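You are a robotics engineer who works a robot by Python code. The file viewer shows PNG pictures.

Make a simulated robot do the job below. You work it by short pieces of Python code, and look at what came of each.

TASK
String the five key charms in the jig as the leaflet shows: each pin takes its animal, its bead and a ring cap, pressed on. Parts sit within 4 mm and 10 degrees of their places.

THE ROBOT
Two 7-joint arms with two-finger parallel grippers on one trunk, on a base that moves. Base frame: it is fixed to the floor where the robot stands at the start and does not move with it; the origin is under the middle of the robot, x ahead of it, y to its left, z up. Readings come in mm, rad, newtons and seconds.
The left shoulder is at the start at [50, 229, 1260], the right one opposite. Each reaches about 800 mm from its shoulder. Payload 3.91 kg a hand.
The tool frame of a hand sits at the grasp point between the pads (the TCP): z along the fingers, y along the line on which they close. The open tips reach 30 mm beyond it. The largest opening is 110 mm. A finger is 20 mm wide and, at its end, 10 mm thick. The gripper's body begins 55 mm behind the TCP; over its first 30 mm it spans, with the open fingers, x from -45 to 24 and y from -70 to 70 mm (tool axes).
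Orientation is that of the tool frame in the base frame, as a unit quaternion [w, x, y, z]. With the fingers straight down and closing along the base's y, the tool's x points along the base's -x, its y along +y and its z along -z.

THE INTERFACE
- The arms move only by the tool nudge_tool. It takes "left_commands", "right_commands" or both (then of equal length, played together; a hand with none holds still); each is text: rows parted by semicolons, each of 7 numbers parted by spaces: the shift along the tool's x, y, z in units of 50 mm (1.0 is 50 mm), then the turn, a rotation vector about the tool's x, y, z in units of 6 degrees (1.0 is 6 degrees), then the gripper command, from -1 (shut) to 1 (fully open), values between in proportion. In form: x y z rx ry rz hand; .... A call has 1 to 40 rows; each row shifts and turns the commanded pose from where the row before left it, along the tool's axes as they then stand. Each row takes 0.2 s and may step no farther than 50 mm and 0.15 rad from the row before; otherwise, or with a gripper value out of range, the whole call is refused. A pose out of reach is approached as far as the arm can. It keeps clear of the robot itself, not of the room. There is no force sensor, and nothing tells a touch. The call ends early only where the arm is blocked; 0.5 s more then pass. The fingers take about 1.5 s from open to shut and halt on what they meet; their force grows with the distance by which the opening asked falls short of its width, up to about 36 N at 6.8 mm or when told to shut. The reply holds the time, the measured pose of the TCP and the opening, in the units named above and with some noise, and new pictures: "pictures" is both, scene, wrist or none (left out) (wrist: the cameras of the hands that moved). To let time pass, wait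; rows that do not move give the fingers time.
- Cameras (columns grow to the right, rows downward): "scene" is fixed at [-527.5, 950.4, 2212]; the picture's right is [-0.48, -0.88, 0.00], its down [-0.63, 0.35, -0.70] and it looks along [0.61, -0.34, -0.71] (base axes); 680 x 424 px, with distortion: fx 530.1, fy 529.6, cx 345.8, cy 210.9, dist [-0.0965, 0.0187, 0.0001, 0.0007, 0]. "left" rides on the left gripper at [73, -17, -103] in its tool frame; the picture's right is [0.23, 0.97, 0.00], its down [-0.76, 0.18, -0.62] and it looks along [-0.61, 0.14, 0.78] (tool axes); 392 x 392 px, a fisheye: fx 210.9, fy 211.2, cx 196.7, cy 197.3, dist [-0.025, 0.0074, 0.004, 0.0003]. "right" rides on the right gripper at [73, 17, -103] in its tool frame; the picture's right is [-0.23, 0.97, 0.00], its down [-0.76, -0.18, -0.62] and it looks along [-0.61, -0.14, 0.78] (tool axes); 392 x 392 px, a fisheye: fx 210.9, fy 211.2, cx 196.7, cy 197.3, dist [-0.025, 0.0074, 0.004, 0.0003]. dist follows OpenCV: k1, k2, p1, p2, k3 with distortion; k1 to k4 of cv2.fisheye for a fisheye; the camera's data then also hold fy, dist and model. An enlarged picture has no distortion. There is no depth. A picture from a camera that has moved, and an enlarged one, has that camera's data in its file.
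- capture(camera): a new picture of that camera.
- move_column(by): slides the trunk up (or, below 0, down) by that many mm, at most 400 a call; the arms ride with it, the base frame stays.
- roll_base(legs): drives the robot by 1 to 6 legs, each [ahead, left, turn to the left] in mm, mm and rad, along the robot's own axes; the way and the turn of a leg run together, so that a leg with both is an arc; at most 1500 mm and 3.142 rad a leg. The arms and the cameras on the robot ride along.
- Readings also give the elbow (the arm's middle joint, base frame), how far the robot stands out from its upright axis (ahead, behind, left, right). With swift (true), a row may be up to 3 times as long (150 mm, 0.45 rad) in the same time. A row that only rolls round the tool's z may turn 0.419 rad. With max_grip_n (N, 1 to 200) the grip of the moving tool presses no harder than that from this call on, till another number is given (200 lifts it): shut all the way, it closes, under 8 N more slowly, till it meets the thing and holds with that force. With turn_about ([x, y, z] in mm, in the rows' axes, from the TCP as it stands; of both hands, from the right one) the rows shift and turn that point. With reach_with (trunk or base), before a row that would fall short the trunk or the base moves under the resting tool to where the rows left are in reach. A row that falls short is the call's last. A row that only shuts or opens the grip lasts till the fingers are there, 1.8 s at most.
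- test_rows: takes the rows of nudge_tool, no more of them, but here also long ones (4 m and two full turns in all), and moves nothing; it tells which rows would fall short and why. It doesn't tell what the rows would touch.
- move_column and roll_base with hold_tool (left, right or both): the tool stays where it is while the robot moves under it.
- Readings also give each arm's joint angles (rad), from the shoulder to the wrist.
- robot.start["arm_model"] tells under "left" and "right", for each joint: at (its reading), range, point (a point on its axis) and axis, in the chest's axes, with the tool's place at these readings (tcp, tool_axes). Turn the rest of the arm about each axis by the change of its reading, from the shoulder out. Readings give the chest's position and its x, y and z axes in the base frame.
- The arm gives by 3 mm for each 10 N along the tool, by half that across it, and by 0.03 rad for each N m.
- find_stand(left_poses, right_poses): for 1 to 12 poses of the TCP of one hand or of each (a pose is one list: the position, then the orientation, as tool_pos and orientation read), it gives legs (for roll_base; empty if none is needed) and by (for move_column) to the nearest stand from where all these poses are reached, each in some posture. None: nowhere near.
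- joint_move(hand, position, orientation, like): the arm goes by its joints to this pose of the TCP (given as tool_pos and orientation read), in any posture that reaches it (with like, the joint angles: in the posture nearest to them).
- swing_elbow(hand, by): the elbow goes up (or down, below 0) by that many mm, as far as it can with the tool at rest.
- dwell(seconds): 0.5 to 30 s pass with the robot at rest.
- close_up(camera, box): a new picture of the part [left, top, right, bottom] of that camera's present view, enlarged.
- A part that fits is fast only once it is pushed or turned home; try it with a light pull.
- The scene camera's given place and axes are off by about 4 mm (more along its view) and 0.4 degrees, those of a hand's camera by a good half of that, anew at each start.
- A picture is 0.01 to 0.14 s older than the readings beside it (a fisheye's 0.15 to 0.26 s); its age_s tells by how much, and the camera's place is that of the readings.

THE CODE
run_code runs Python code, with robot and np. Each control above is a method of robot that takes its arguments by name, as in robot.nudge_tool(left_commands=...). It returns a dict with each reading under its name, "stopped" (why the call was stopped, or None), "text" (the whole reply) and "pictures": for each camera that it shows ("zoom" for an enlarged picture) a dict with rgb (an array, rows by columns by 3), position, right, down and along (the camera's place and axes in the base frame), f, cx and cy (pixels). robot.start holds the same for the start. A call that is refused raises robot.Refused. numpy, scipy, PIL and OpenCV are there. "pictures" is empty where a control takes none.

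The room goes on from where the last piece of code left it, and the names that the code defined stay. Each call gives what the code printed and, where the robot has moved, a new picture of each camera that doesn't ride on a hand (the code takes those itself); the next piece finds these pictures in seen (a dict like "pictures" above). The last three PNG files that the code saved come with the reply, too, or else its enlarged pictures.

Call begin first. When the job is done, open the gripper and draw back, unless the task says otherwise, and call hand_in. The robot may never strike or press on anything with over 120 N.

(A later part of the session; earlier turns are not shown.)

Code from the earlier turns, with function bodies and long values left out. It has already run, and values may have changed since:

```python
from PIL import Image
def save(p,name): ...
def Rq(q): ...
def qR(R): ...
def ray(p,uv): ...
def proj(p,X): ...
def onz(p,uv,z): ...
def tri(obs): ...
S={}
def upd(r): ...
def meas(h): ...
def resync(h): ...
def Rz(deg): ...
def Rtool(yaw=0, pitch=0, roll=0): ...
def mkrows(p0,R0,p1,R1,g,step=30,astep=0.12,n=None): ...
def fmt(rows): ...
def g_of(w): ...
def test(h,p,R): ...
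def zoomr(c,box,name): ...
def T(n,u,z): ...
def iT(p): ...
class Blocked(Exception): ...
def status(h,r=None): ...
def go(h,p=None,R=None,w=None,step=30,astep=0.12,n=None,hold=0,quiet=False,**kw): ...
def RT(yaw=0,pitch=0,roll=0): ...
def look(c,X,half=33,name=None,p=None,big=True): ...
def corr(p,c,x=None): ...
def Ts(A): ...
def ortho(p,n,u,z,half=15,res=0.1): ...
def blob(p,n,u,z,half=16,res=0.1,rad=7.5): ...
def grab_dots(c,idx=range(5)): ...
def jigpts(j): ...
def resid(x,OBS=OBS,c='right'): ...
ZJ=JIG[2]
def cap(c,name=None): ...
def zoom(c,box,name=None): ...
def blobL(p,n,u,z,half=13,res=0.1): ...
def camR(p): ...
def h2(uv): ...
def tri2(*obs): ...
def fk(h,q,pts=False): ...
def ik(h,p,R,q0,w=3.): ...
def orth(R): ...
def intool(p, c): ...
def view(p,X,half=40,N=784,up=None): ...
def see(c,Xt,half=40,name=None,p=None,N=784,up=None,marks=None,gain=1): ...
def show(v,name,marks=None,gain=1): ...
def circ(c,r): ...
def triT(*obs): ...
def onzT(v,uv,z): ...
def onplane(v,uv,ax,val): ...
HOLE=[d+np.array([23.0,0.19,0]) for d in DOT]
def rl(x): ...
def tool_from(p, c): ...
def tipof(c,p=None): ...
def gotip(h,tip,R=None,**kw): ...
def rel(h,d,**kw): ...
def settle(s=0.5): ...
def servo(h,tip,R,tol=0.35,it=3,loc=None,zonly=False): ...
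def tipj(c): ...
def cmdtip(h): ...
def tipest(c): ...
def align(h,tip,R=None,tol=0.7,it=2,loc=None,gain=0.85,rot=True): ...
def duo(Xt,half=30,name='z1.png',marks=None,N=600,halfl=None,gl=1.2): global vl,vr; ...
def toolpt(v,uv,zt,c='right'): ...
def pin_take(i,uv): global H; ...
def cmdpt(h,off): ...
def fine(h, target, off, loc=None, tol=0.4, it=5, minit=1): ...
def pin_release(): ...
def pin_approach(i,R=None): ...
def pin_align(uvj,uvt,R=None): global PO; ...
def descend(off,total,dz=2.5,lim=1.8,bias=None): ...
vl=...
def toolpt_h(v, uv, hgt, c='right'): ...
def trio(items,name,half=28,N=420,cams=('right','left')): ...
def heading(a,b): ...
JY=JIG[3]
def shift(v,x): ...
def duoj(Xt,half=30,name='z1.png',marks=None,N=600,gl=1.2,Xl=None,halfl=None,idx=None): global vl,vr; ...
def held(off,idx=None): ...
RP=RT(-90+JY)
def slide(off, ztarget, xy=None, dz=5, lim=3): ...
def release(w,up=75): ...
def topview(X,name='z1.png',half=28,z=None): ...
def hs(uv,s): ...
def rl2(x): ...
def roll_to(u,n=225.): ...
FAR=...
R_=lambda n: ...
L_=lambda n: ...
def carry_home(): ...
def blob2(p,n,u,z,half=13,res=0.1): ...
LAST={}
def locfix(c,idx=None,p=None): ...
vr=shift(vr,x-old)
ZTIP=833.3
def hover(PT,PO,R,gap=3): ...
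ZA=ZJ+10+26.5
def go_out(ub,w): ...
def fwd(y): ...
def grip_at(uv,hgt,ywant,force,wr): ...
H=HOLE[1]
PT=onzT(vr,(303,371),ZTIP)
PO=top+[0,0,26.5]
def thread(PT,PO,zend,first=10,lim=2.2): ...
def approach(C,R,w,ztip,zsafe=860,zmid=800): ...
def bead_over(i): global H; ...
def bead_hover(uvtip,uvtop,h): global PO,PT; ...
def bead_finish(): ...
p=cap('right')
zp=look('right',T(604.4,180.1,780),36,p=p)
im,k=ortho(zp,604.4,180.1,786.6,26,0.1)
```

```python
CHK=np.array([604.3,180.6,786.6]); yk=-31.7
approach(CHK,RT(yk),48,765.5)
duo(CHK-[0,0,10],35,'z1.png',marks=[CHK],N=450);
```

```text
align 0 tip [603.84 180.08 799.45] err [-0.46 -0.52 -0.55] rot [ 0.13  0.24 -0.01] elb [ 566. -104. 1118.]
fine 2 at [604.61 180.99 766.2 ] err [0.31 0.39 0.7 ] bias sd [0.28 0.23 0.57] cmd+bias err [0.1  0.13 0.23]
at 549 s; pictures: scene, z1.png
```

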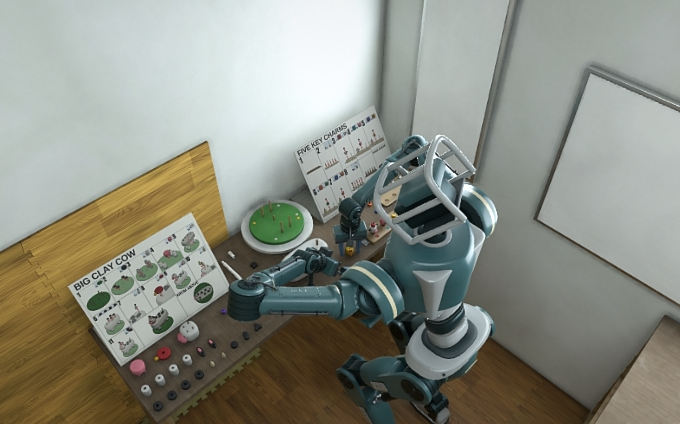

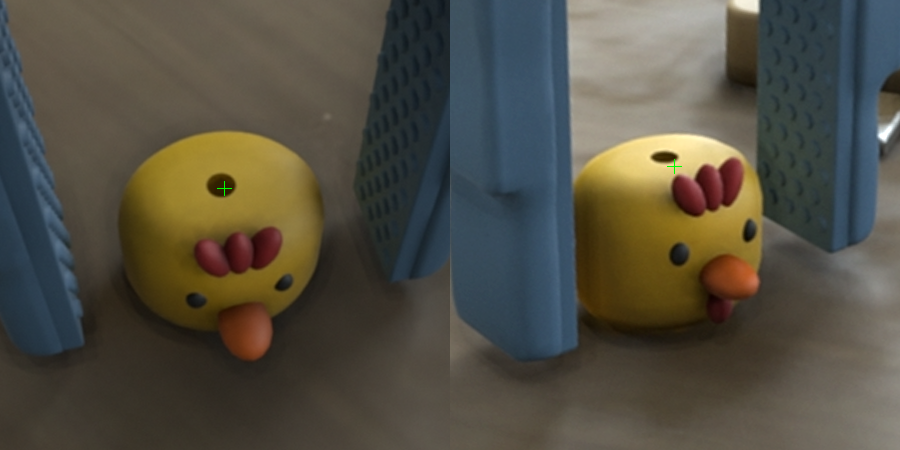

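```python
grip_at((221,185),20.7,0,14,(29,33.5))
t=cmdtip('right'); rel('right',(0,0,885-t[2]),step=15,quiet=True)
H=HOLE[2]; RF=RT(JY)
gotip('right',(H[0],H[1],885),RF,step=20,quiet=True); gotip('right',(H[0],H[1],880),RF); settle()
duoj((H[0],H[1],862),48,marks=[(H[0],H[1],ZTIP)],halfl=48); print(LAST)
```

```text
in tool [-0.83  0.38  9.3 ]
w 30.6
w 30.6
right t=557.4 T-pos [607.06 -56.84 910.6 ] err [ 0.9  -0.85  0.6 ] rot [-0.36  0.06 -0.18] w 30.6 elb [ 409. -279. 1123.] stop None
fix [-0.58 -0.7   0.17] 5
{'dots': [(0, 90), (1, 90), (2, 90), (3, 90), (4, 89)]}
at 558 s; pictures: scene, z1.png
```

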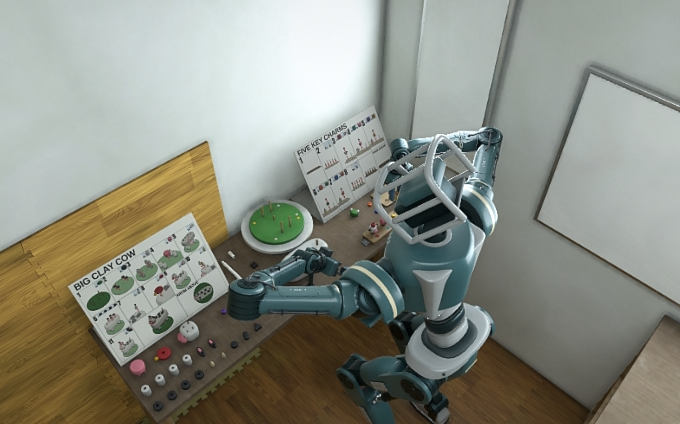

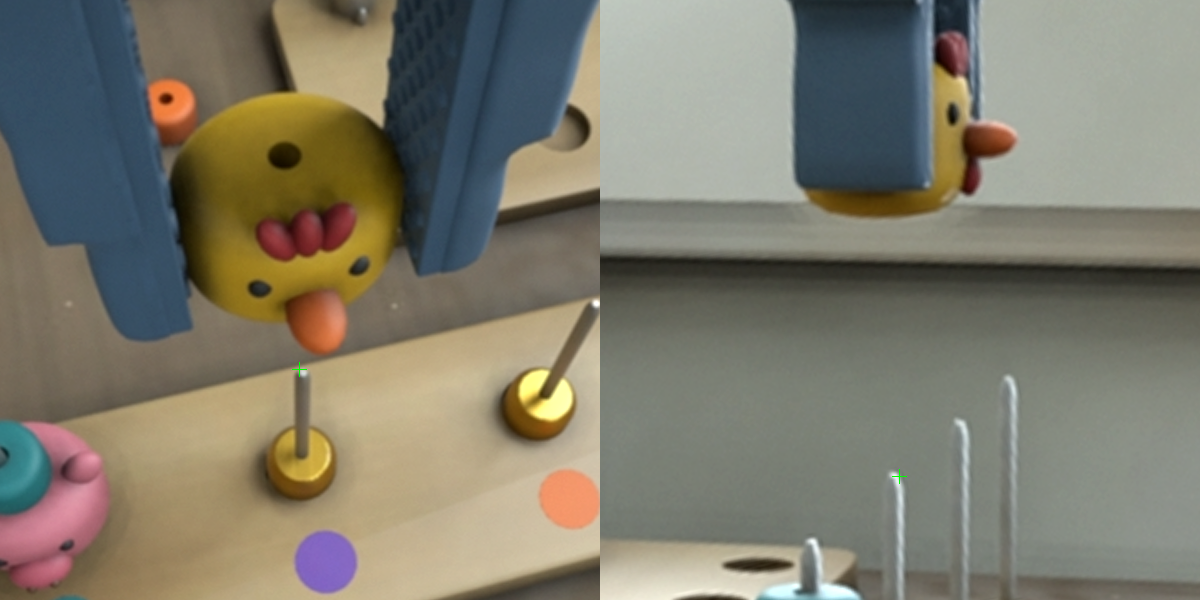

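```python
PT=onzT(vr,(303,373),ZTIP); top=toolpt_h(vr,(284,155),20.6); print('tip',PT,H,'top',top)
PO=top+[0,0,26.5]
hover(PT,PO,RF)
duoj(PT+[0,0,-10],45,marks=[PT],Xl=PT+[0,0,10],halfl=24)
```

```text
tip [605.34 -56.45 833.3 ] [606.16 -55.99 776.73] top [-1.02  0.09  9.4 ]
align 1 tip [606.4  -56.03 843.06] err [ 1.06  0.42 -0.24] rot [ 0.13 -0.09  0.33] elb [ 409. -280. 1112.]
fine 4 at [604.95 -56.36 836.34] err [-0.39  0.09  0.04] bias sd [0.4 0.5 0.1] cmd+bias err [-0.08  0.02  0.01]
{'dots': [(0, 90), (1, 90), (2, 90), (3, 90), (4, 90)]}
fix [-0.41 -0.33 -0.43] 5
at 566 s; pictures: scene, z1.png
```

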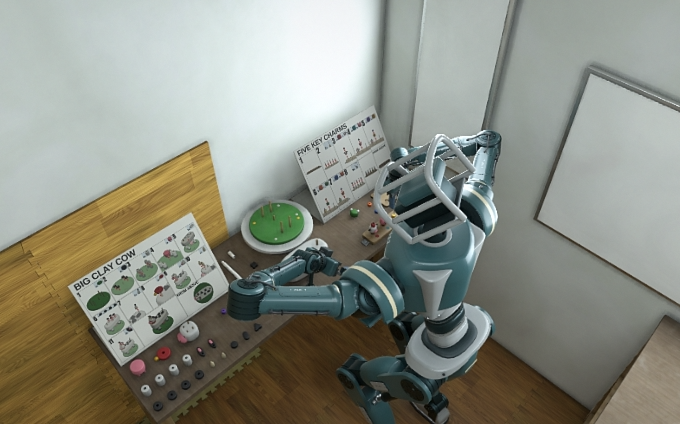

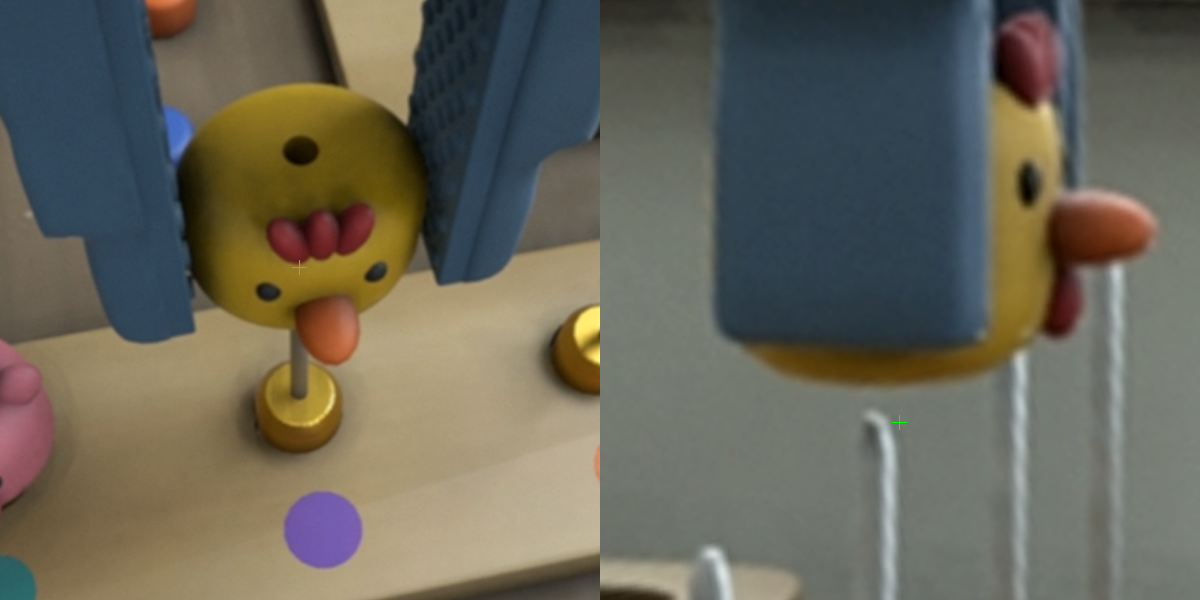

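```python
rel('right',(0.4,0,0),quiet=True); PT=PT+[0.4,0,0]
ok=thread(PT,PO,ZJ+10-0.5)
duoj(H+[0,0,28],35,marks=[PT],N=450)
```

```text
z 834.0 lag [-0.72  0.22 -0.28];  z 831.7 lag [-0.73  0.22 -0.55];  z 829.6 lag [-0.73  0.13 -0.67];  z 828.3 lag [ 0.   -0.14 -0.05];  z 826.7 lag [-0.29  0.24  0.37];  z 821.3 lag [ 0.33 -0.04 -0.03];  z 816.2 lag [-0.49  0.54 -0.09];  z 810.9 lag [ 0.02 -1.21 -0.41];  z 805.5 lag [ 0.16 -0.19 -0.84];  z 801.3 lag [ 0.32 -0.12  0.01];  z 796.0 lag [-0.26  0.47 -0.27];  z 790.5 lag [-0.32  1.76 -0.81];  z 786.2 lag [-0.4   1.   -0.14];  z 785.8 lag [-0.49 -0.22 -0.41];
fix [-0.32  1.18  0.1 ] 5
at 585 s; pictures: scene, z1.png
```

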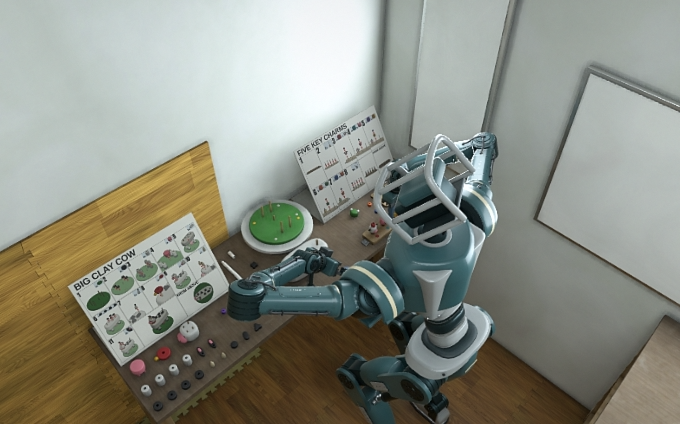

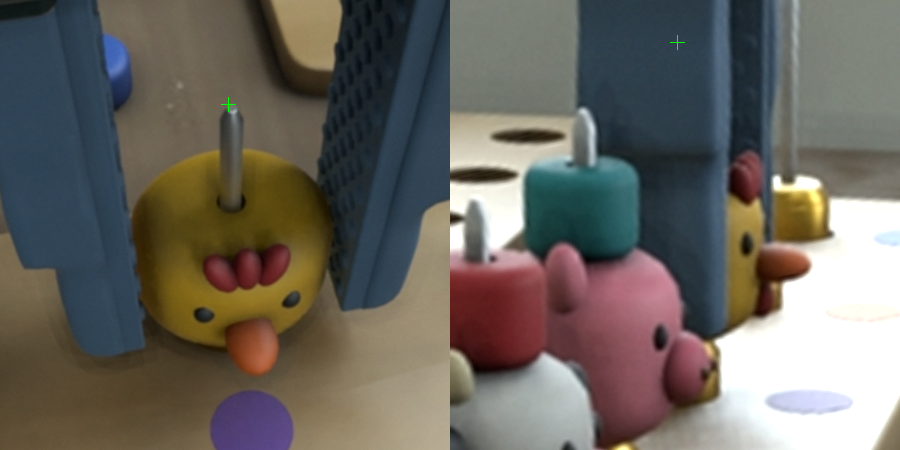

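```python
release(40,95)
gotip('right',(H[0]+65,H[1]-17,890),RT(0),quiet=True); settle()
topview(H+[0,0,36],'z2.png')
gotip('right',(610,80,900),RT(-90),quiet=True)
go_out(790,32)
gotip('right',(FAR['purple'][0]-10,FAR['purple'][1],860),RT(-90),step=15); settle(); p=cap('right','z3.png')
duo(FAR['purple'],45,'z1.png',marks=[FAR['purple']],N=450);
```

```text
base [230.94 774.27] 14.725015334862157 None
base [227.   787.13] 16.272001381715377 None
right t=604.3 T-pos [701.2  655.96 888.3 ] err [-0.71  1.82 -1.7 ] rot [-0.04  0.32  0.05] w 32.0 elb [ 544.  405. 1139.] stop None
at 605 s; pictures: scene, z2.png, z3.png, z1.png
```

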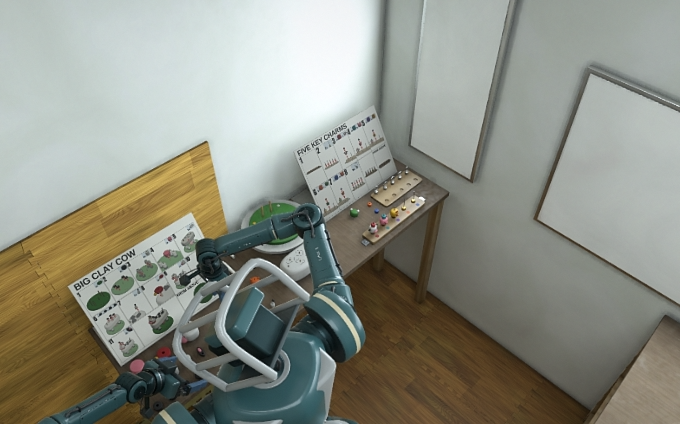

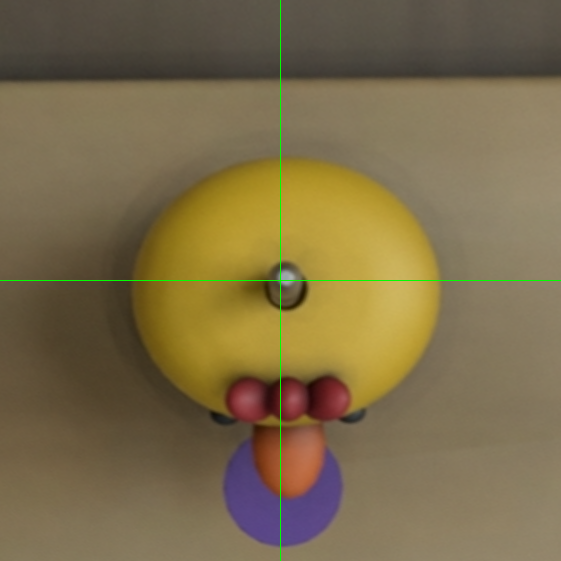

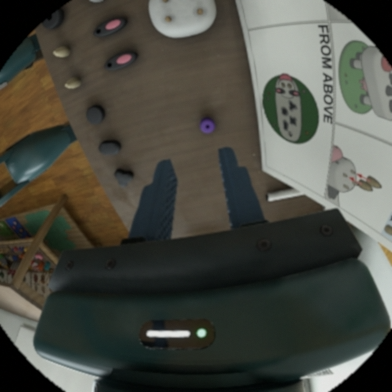

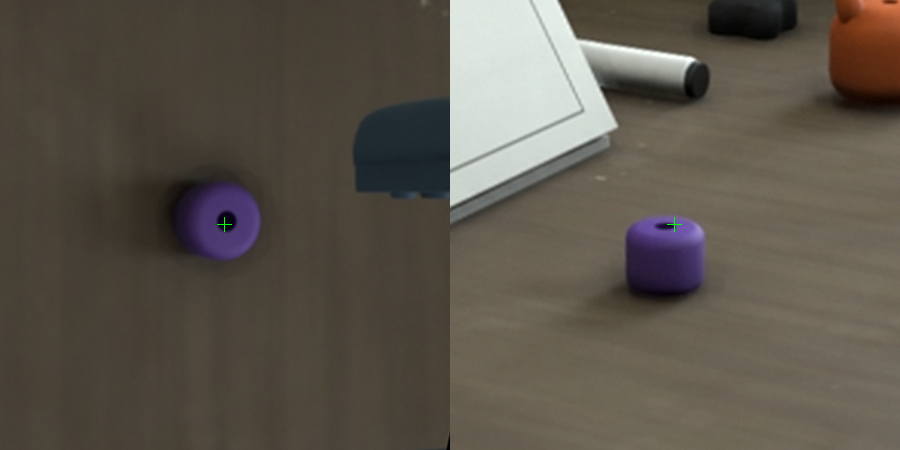

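```python
C=onzT(vr,(227,221),774); print(C,'leaflet foot',onzT(p,(262,170),762))
a=triT((p,(262,170)),(vl,(617-450,127))); print(a, onplane(vl,(560-450,0),1,a[0][1]))
approach(C,RT(-90),32,764.3,zmid=790)
duo(C-[0,0,4],22,'z1.png',marks=[C],N=450);
```

```text
[712.58 653.29 774.  ] leaflet foot [770.7  578.05 762.  ]
(array([770.16, 582.45, 767.54]), [0.98, 0.98]) [787.22 582.45 796.51]
align 1 tip [712.86 652.4  789.26] err [ 0.29 -0.88 -0.74] rot [ 0.19 -0.27 -0.29] elb [ 556.  417. 1104.]
fine 2 at [711.37 653.64 764.06] err [-1.21  0.35 -0.24] bias sd [0.6  0.4  0.43] cmd+bias err [-0.4   0.12 -0.08]
at 613 s; pictures: scene, z1.png
```

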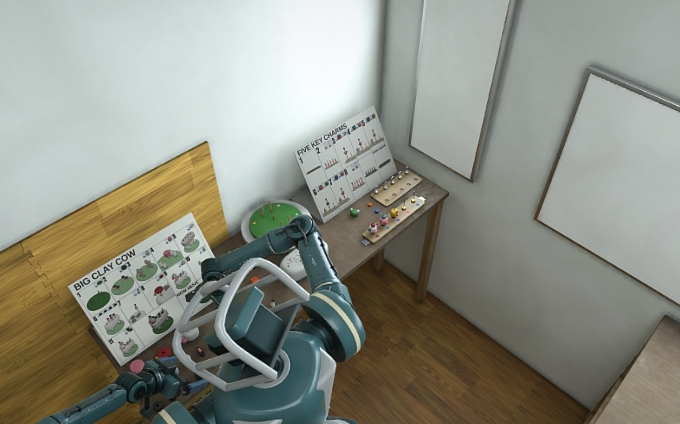

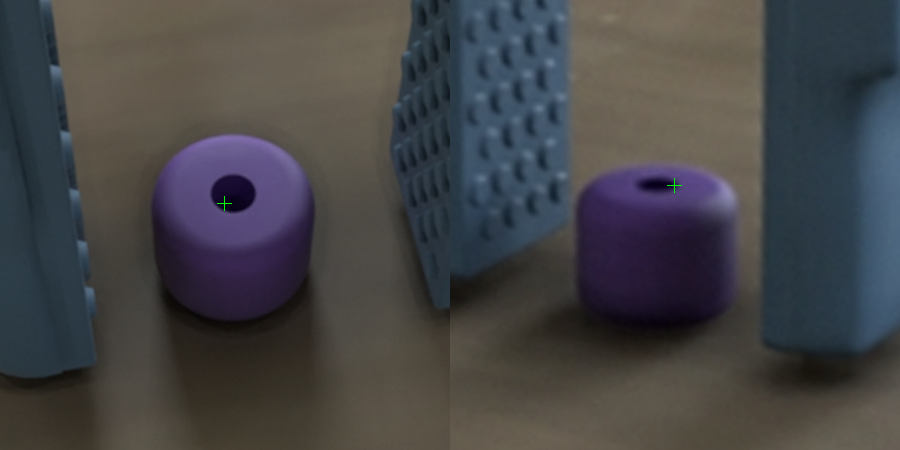

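```python
grip_at((233,193),9.5,0,12,(13,17))
carry_home(); bead_over(2)
```

```text
in tool [-1.09  1.54 20.51]
w 15.1
w 15.1
base [218.95 239.01] 15.412564689019145 None
base [224.05 234.25] 15.584452027558394 None
w 15.1
fix [ 1.11  0.04 -1.18] 3
{'dots': [(1, 55), (2, 59), (4, 90)]}
at 631 s; pictures: scene, z1.png
```

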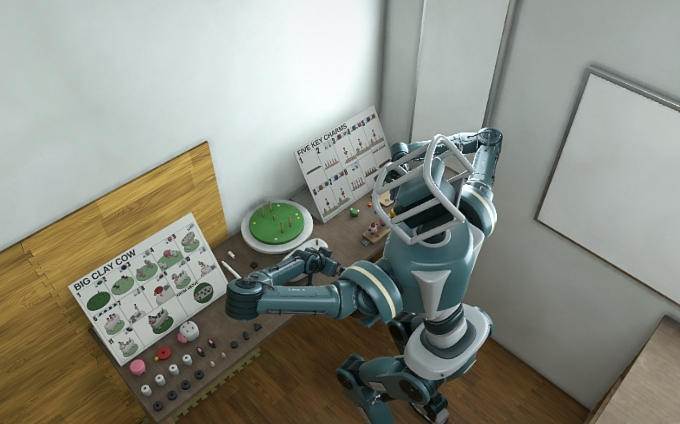

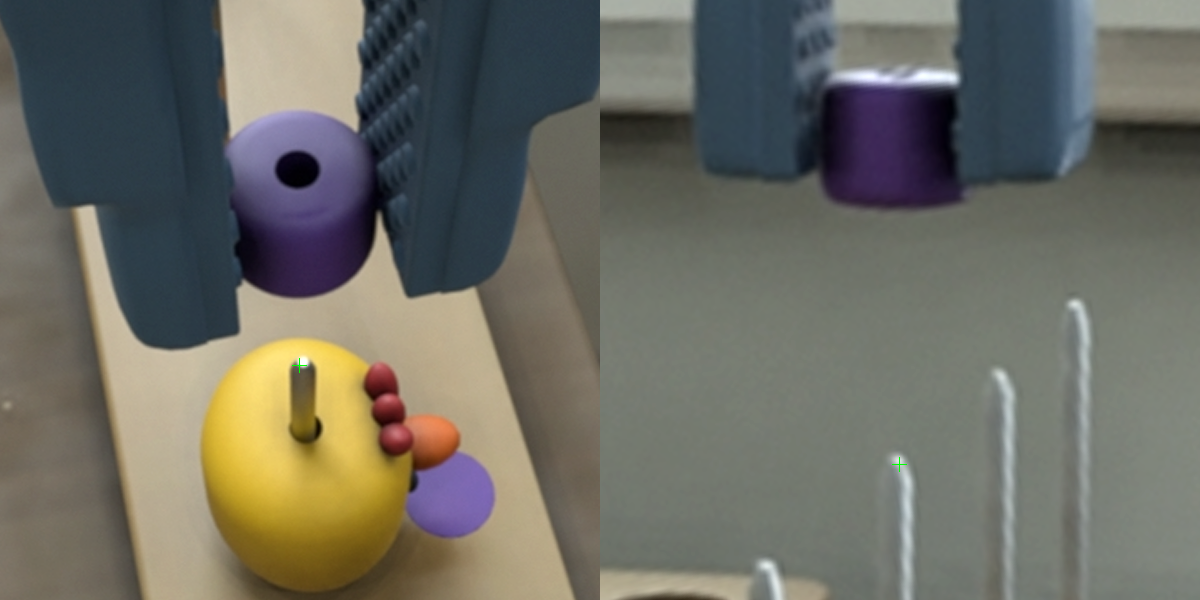

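```python
bead_hover((303,361),(297,169),9.9)
```

```text
tip [605.63 -56.48 833.3 ] [606.16 -55.99 776.73] top [-0.99  0.11 20.1 ]
align 1 tip [605.93 -56.17 843.95] err [0.29 0.31 0.65] rot [ 0.39 -0.12  0.1 ] elb [ 407. -274. 1118.]
fine 4 at [605.47 -56.47 836.69] err [-0.17  0.01  0.39] bias sd [0.75 0.21 0.34] cmd+bias err [-0.03  0.    0.08]
{'dots': [(1, 56), (2, 62), (4, 90)]}
fix [0.49 0.22 0.26] 3
at 639 s; pictures: scene, z1.png
```

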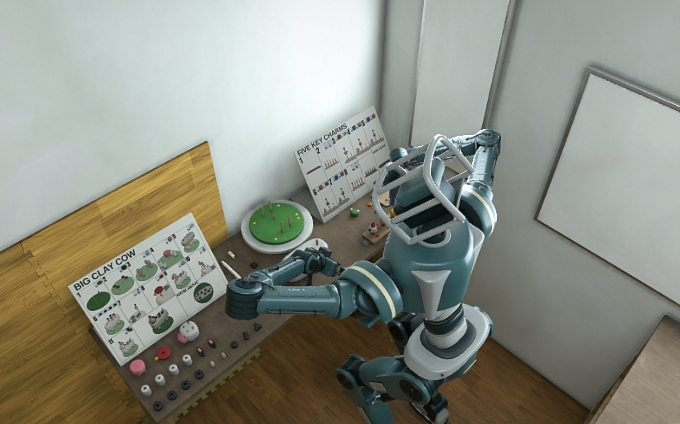

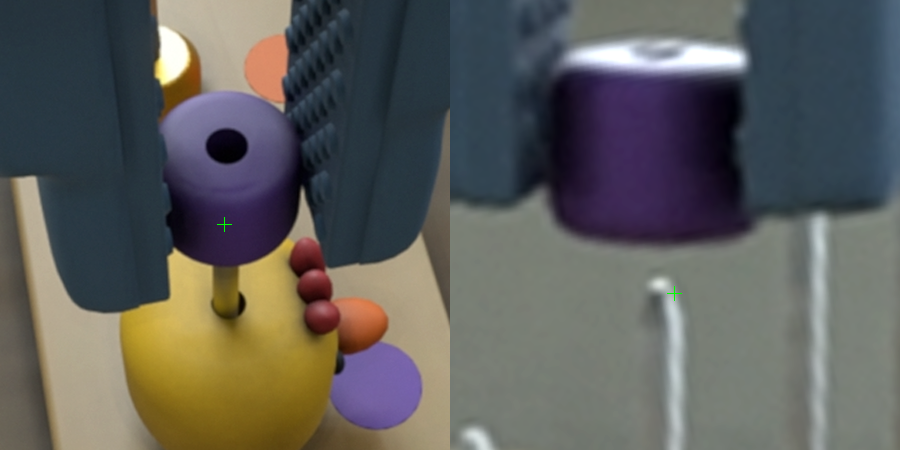

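```python
def bead_finish(gap=0.5):
    ok=thread(PT,PO,ZA+gap,first=8,lim=2.2)
    if not ok:
        duoj(PT,25,'z2.png',marks=[PT],Xl=PT+[0,0,0],halfl=16,N=450); raise Blocked('resisting')
    release(28,60); duoj(PT-[0,0,15],30,'z2.png',marks=[PT],Xl=PT-[0,0,15],halfl=30,N=400)
bead_finish(2.3)
test('right',T(725,35,800),RT(27.4))
gotip('right',(740,10,880),RT(0),w=46); settle()
p=cap('right','z3.png'); zp=look('right',T(725.6,34.8,780),36,p=p); im,k=ortho(zp,725.6,34.8,786.0,26,0.1); Image.fromarray(im).save('z1.png'); print(iT(p['position']))
```

```text
z 835.0 lag [-0.79 -0.71  0.71];  z 832.2 lag [ 0.   -0.03 -0.06];  z 830.8 lag [-0.13 -0.03  0.49];  z 827.9 lag [-0.05  0.03 -0.42];  z 822.6 lag [ 0.57 -0.2  -0.66];  z 816.8 lag [ 1.3  -1.16 -1.54];  z 815.4 lag [ 0.47 -0.26 -0.1 ];
fix [-0.09 -0.54 -0.41] 5
every row is in reach
right t=655.0 T-pos [741.01   8.14 909.2 ] err [ 1.01 -1.86 -0.8 ] rot [-0.08  0.57  0.3 ] w 46.1 elb [ 516. -188. 1134.] stop None
[ 667.26   24.73 1012.15]
at 655 s; pictures: scene, z2.png, z3.png, z1.png
```

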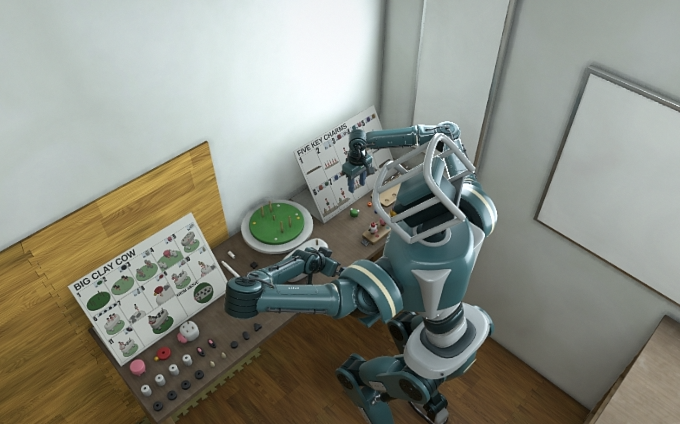

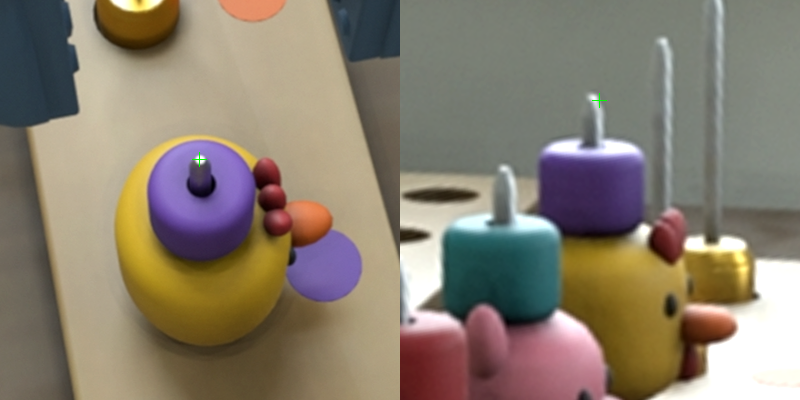

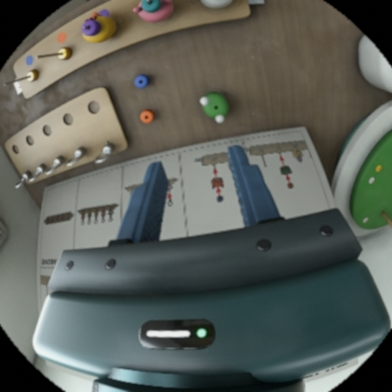

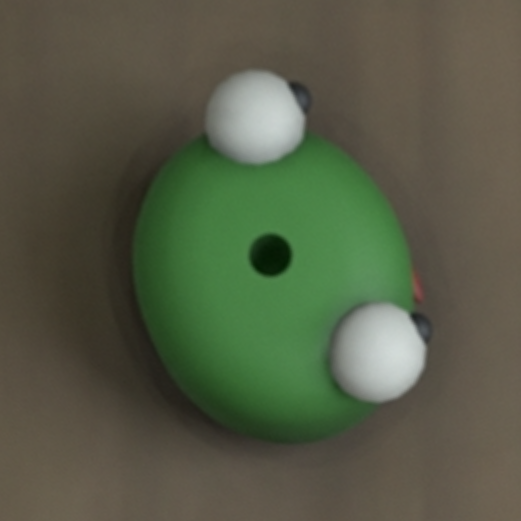

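```python
FRG=np.array([725.9,34.1,786.8]); yf=117.4
approach(FRG+0.6*fwd(yf),RT(yf-90),46,765.5)
duo(FRG-[0,0,10],35,'z1.png',marks=[FRG],N=450); print(S['right_joint angles'])
```

```text
align 1 tip [725.98  33.14 800.24] err [-0.19 -0.43  0.24] rot [ 0.03 -0.41 -0.25] elb [ 524. -177. 1093.]
fine 0 at [725.38  33.99 764.76] err [-0.8   0.43 -0.74] bias sd [0. 0. 0.] cmd+bias err [-0.8   0.43 -0.74]
[1.555, 0.665, -1.883, 1.552, -1.585, 1.243, -2.731]
at 662 s; pictures: scene, z1.png
```

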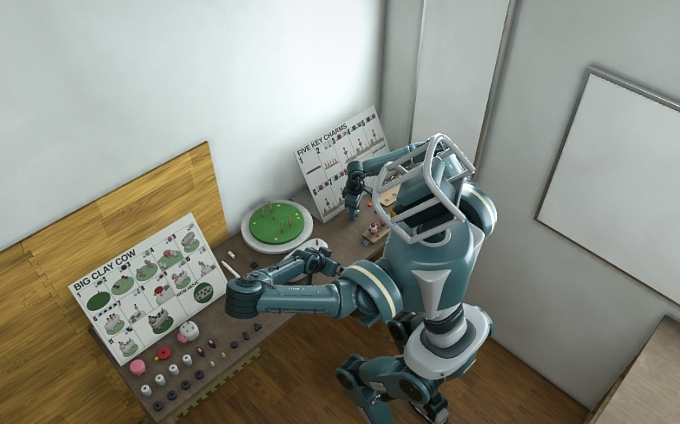

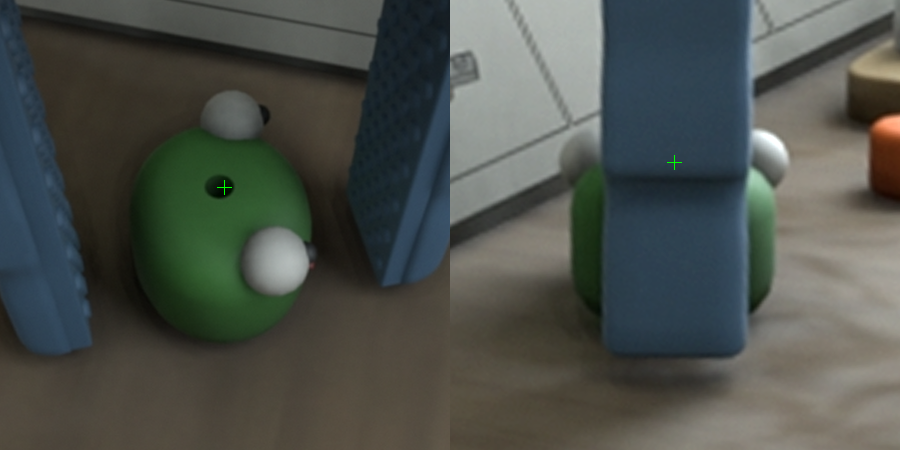

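```python
grip_at((219,187),21.8,0.5,14,(26,32))
t=cmdtip('right'); rel('right',(0,0,885-t[2]),step=15,quiet=True)
H=HOLE[3]
gotip('right',(640,-40,885),RP,step=20,quiet=True); gotip('right',(H[0]-0.5,H[1],880),RP,step=15); settle()
duoj((H[0],H[1],862),48,marks=[(H[0],H[1],ZTIP)],halfl=48); print(LAST)
```

```text
in tool [-0.51  0.82  8.2 ]
w 26.8
w 26.8
right t=673.4 T-pos [ 606.74 -115.26  909.7 ] err [ 0.6  -1.37 -0.3 ] rot [-0.07 -0.09  0.14] w 26.8 elb [ 363. -293. 1114.] stop None
fix [ 0.49  0.47 -0.86] 3
{'dots': [(1, 60), (2, 43), (3, 90)]}
at 674 s; pictures: scene, z1.png
```

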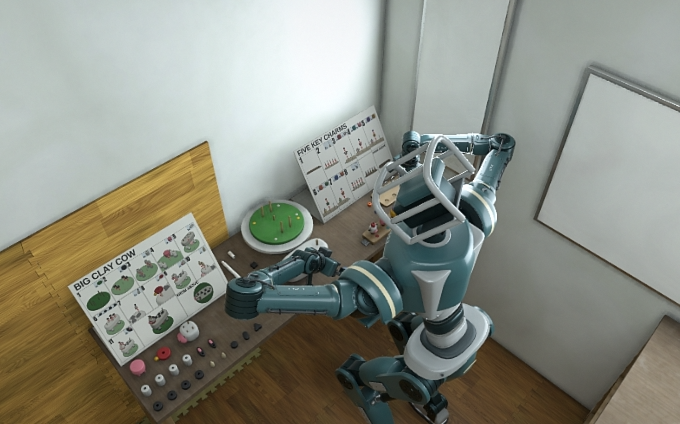

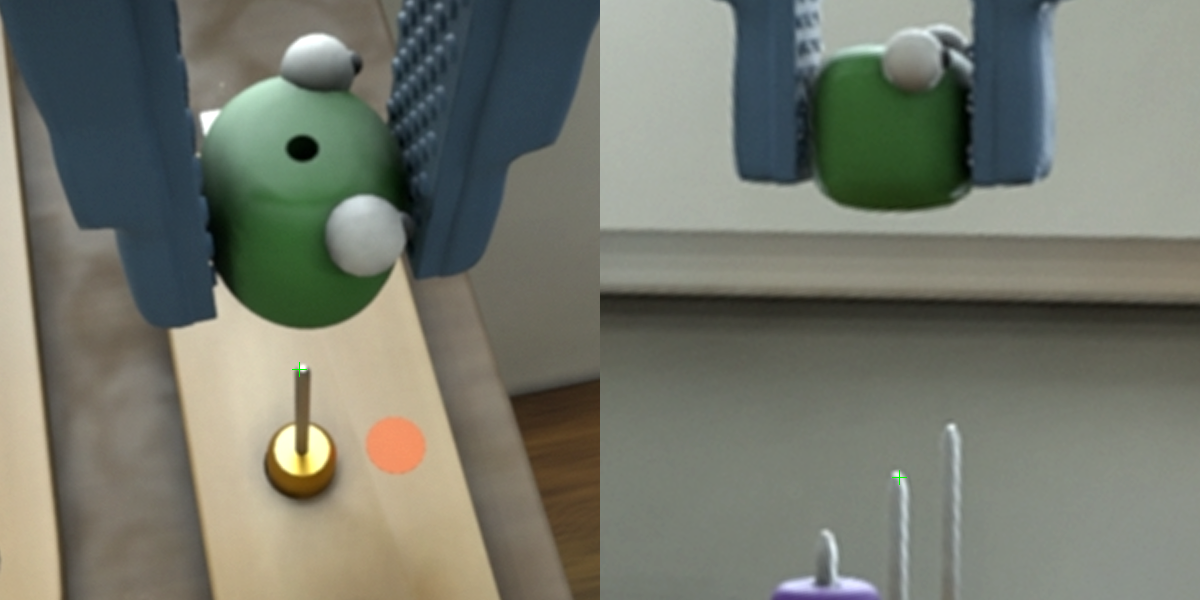

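```python
PT=onzT(vr,(303,369),ZTIP); top=toolpt_h(vr,(302,148),22); print('tip',PT,H,'top',top)
PO=top+[0,0,26.5]
hover(PT,PO,RP)
duoj(PT+[0,0,-10],45,marks=[PT],Xl=PT+[0,0,10],halfl=24)
```

```text
tip [ 605.99 -113.84  833.3 ] [ 606.64 -113.89  776.73] top [-0.47 -0.    8.  ]
align 1 tip [ 605.59 -113.86  841.63] err [-0.4  -0.02 -1.67] rot [ 0.02 -0.09  0.07] elb [ 367. -291. 1112.]
fine 4 at [ 606.81 -113.9   835.26] err [ 0.82 -0.06 -1.04] bias sd [0.46 0.2  0.84] cmd+bias err [ 0.16 -0.01 -0.21]
{'dots': [(2, 41), (3, 90)]}
fix [ 0.66  0.48 -0.46] 2
at 682 s; pictures: scene, z1.png
```

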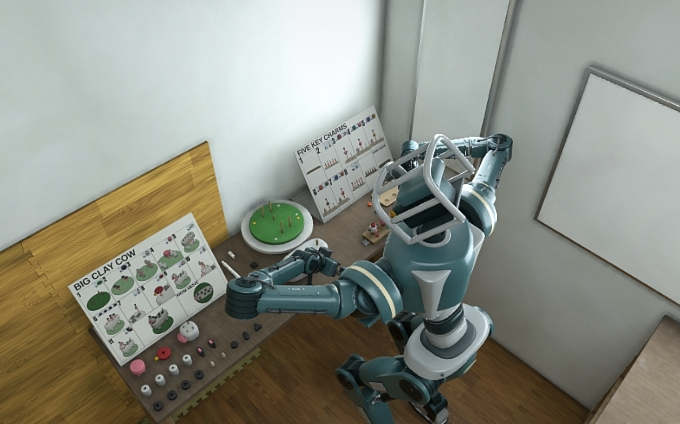

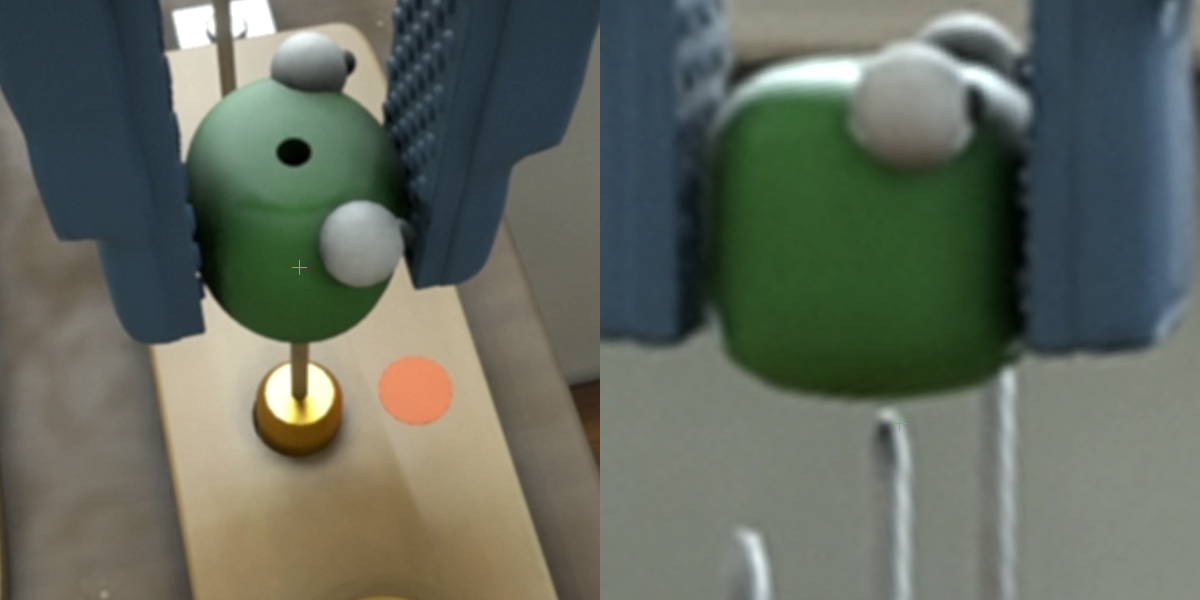

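```python
ok=thread(PT,PO,ZJ+10-0.5)
duoj(H+[0,0,28],35,marks=[PT],N=450)
```

```text
z 832.3 lag [ 0.88 -0.16 -1.96];  z 830.5 lag [ 0.61 -0.45 -1.85];  z 829.5 lag [-0.51  0.01 -0.77];  z 827.3 lag [-0.01 -0.81 -1.04];  z 825.1 lag [-0.01 -0.83 -1.22];  z 819.6 lag [ 0.42  0.01 -1.71];  z 815.0 lag [ 0.36  0.5  -1.34];  z 809.7 lag [ 1.44  0.32 -1.64];  z 805.3 lag [ 0.6   0.77 -0.98];  z 799.4 lag [ 0.22 -0.88 -1.87];  z 794.8 lag [ 0.25 -0.92 -1.49];  z 789.1 lag [-0.4  -0.27 -2.2 ];  z 785.9 lag [ 0.2  -0.69 -0.36];  z 786.0 lag [ 0.3  -0.56 -0.24];
fix [ 1.28  1.01 -0.86] 2
at 700 s; pictures: scene, z1.png
```

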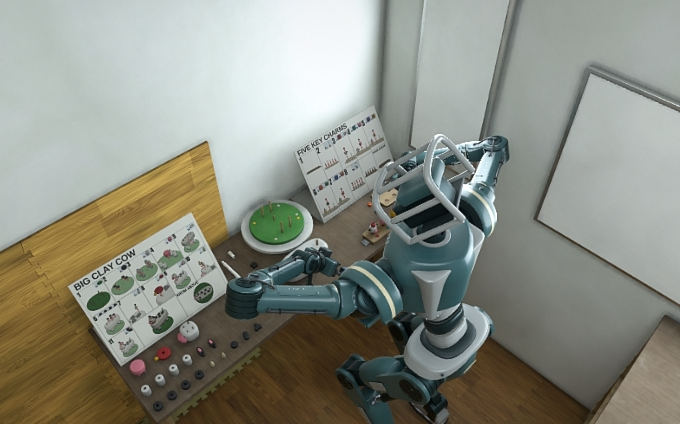

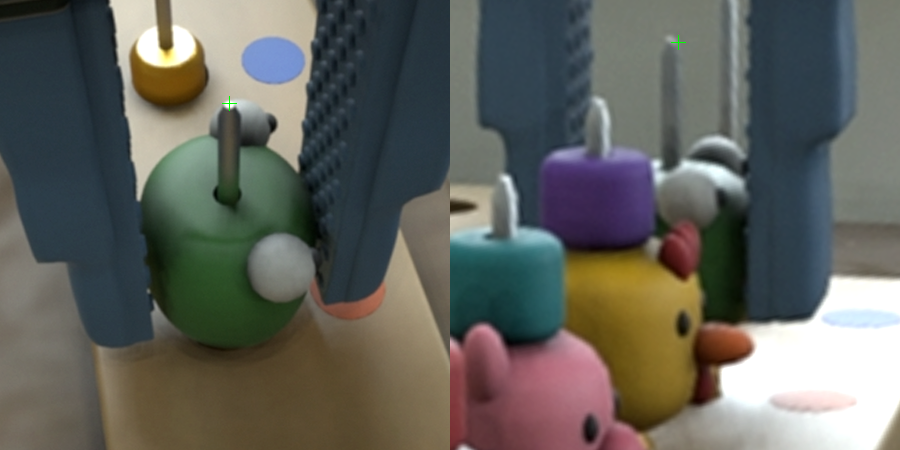

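```python
rel('right',(0,0,1),quiet=True)
release(42,95)
gotip('right',(H[0]+65,H[1]-17,890),RT(0),quiet=True); settle()
topview(H+[0,0,36],'z2.png')
gotip('right',(722,-38,860),RT(0),w=32,step=20,quiet=True); settle()
duo((722,-38,773.8),45,'z1.png',N=450);
```

```text
at 711 s; pictures: scene, z2.png, z1.png
```

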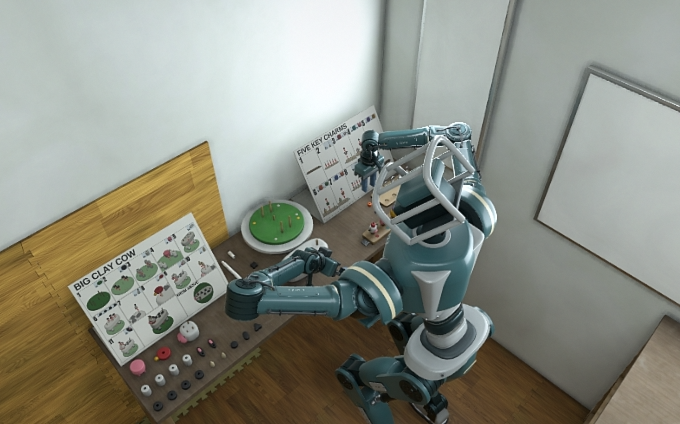

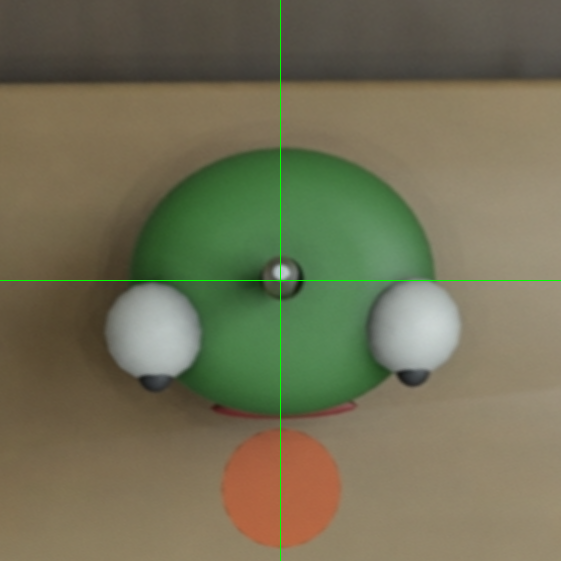

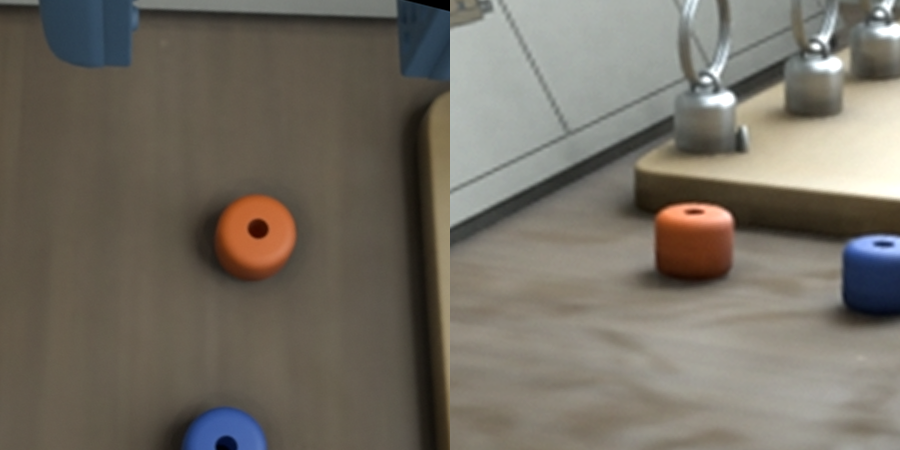

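```python
C=onzT(vr,(258,228),773.7); print(C,onzT(vr,(422,228),762)); BLUE=onzT(vr,(227,445),773.7); print(BLUE)
approach(C,RT(0),28,764.3,zmid=790)
duo(C-[0,0,4],22,'z1.png',marks=[C],N=450);
```

```text
[721.49 -44.75 773.7 ] [726.29 -81.47 762.  ]
[678.36 -38.48 773.7 ]
align 1 tip [722.7  -45.68 789.56] err [ 1.22 -0.93 -0.44] rot [ 0.14 -0.    0.28] elb [ 495. -218. 1102.]
fine 0 at [721.51 -44.75 764.31] err [ 0.03 -0.    0.01] bias sd [0. 0. 0.] cmd+bias err [ 0.03 -0.    0.01]
at 717 s; pictures: scene, z1.png
```

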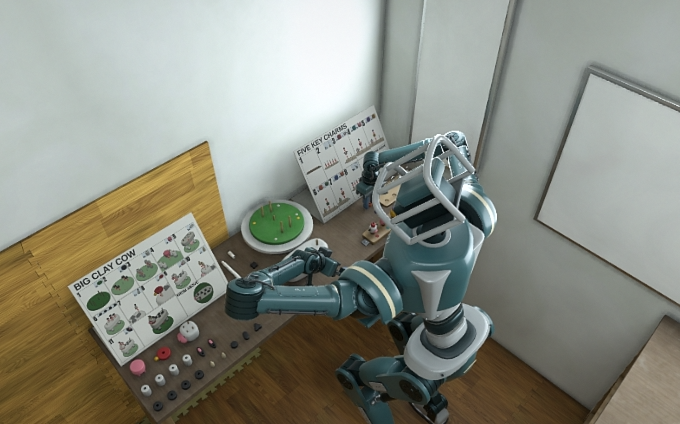

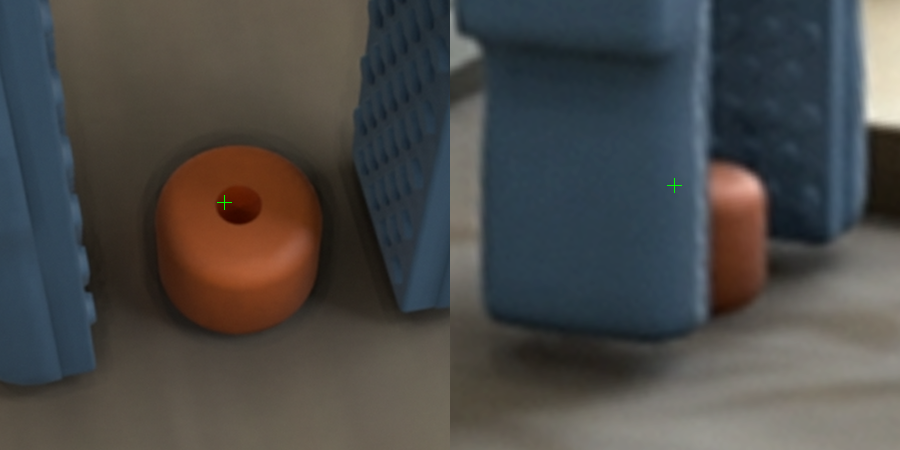

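```python
grip_at((239,204),9.4,0,12,(13,17))
t=cmdtip('right'); rel('right',(0,0,880-t[2]),step=15,quiet=True)
bead_over(3)
```

```text
in tool [ 0.18 -0.87 20.6 ]
w 15.2
w 15.2
fix [ 0.44 -0.07 -0.99] 3
{'dots': [(1, 60), (2, 41), (3, 71)]}
at 727 s; pictures: scene, z1.png
```

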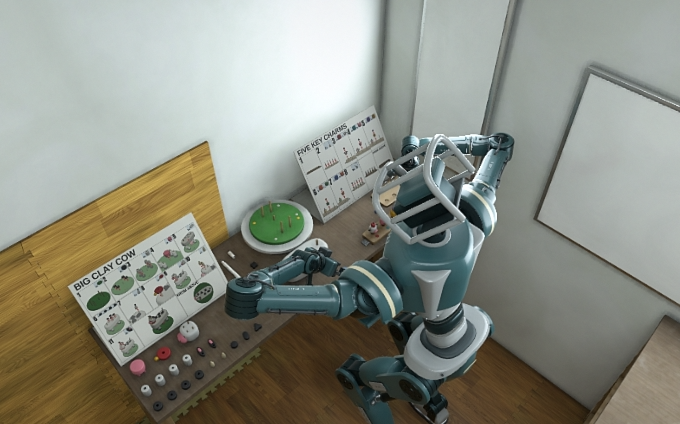

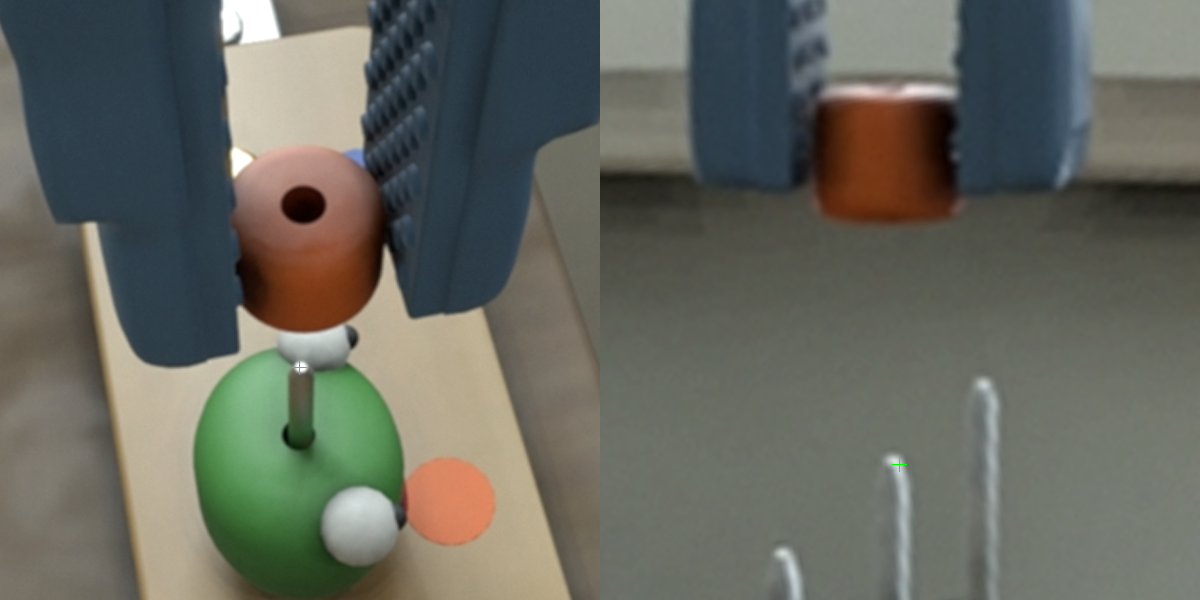

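```python
bead_hover((301,368),(304,204),9.6)
```

```text
tip [ 606.49 -113.75  833.3 ] [ 606.64 -113.89  776.73] top [ 0.57  0.09 20.4 ]
align 1 tip [ 606.25 -113.99  843.5 ] err [-0.24 -0.25  0.2 ] rot [-0.11 -0.03 -0.24] elb [ 366. -294. 1112.]
fine 2 at [ 606.24 -113.96  835.73] err [-0.26 -0.21 -0.57] bias sd [0.19 0.2  0.34] cmd+bias err [-0.09 -0.07 -0.19]
{'dots': [(2, 43), (3, 74), (4, 45)]}
fix [ 0.3   0.97 -0.47] 3
at 732 s; pictures: scene, z1.png
```

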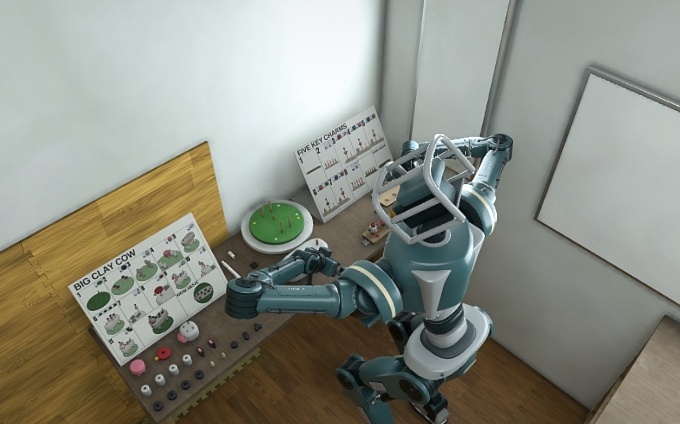

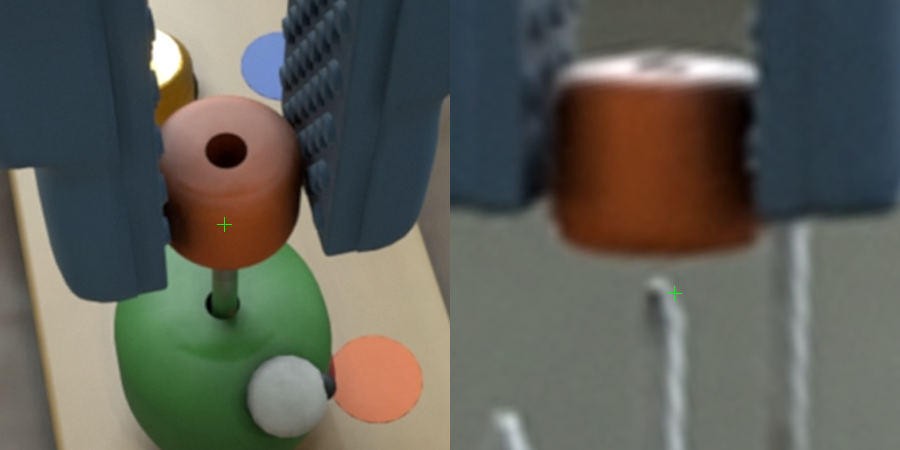

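```python
bead_finish(1.3)
t=cmdtip('right'); rel('right',(0,0,900-t[2]),quiet=True)
go_out(620,48)
gotip('right',(700,515,905),RT(-150),step=20); settle(); p=cap('right','z3.png')
V4=trio([('fox',FAR['fox']-[0,0,10])],'z1.png',half=28,N=450)
```

```text
z 834.7 lag [-0.45 -0.47  0.41];  z 832.7 lag [-0.39 -1.7   0.41];  z 829.4 lag [-0.36 -0.15 -0.86];  z 827.0 lag [-0.36 -0.14 -1.26];  z 821.9 lag [ 0.09 -0.71 -1.41];  z 818.1 lag [ 0.27 -0.84 -0.17];  z 813.8 lag [-0.96 -0.65 -0.74];
fix [-0.61  1.46 -0.16] 3
base [228.79 614.63] 15.2406773504799 None
base [224.04 622.42] 15.75633936609764 None
right t=756.0 T-pos [699.56 514.67 935.  ] err [-0.44 -0.33  0.  ] rot [-0.24  0.27 -0.15] w 48.3 elb [ 543.  265. 1175.] stop None
at 756 s; pictures: scene, z2.png, z3.png, z1.png
```

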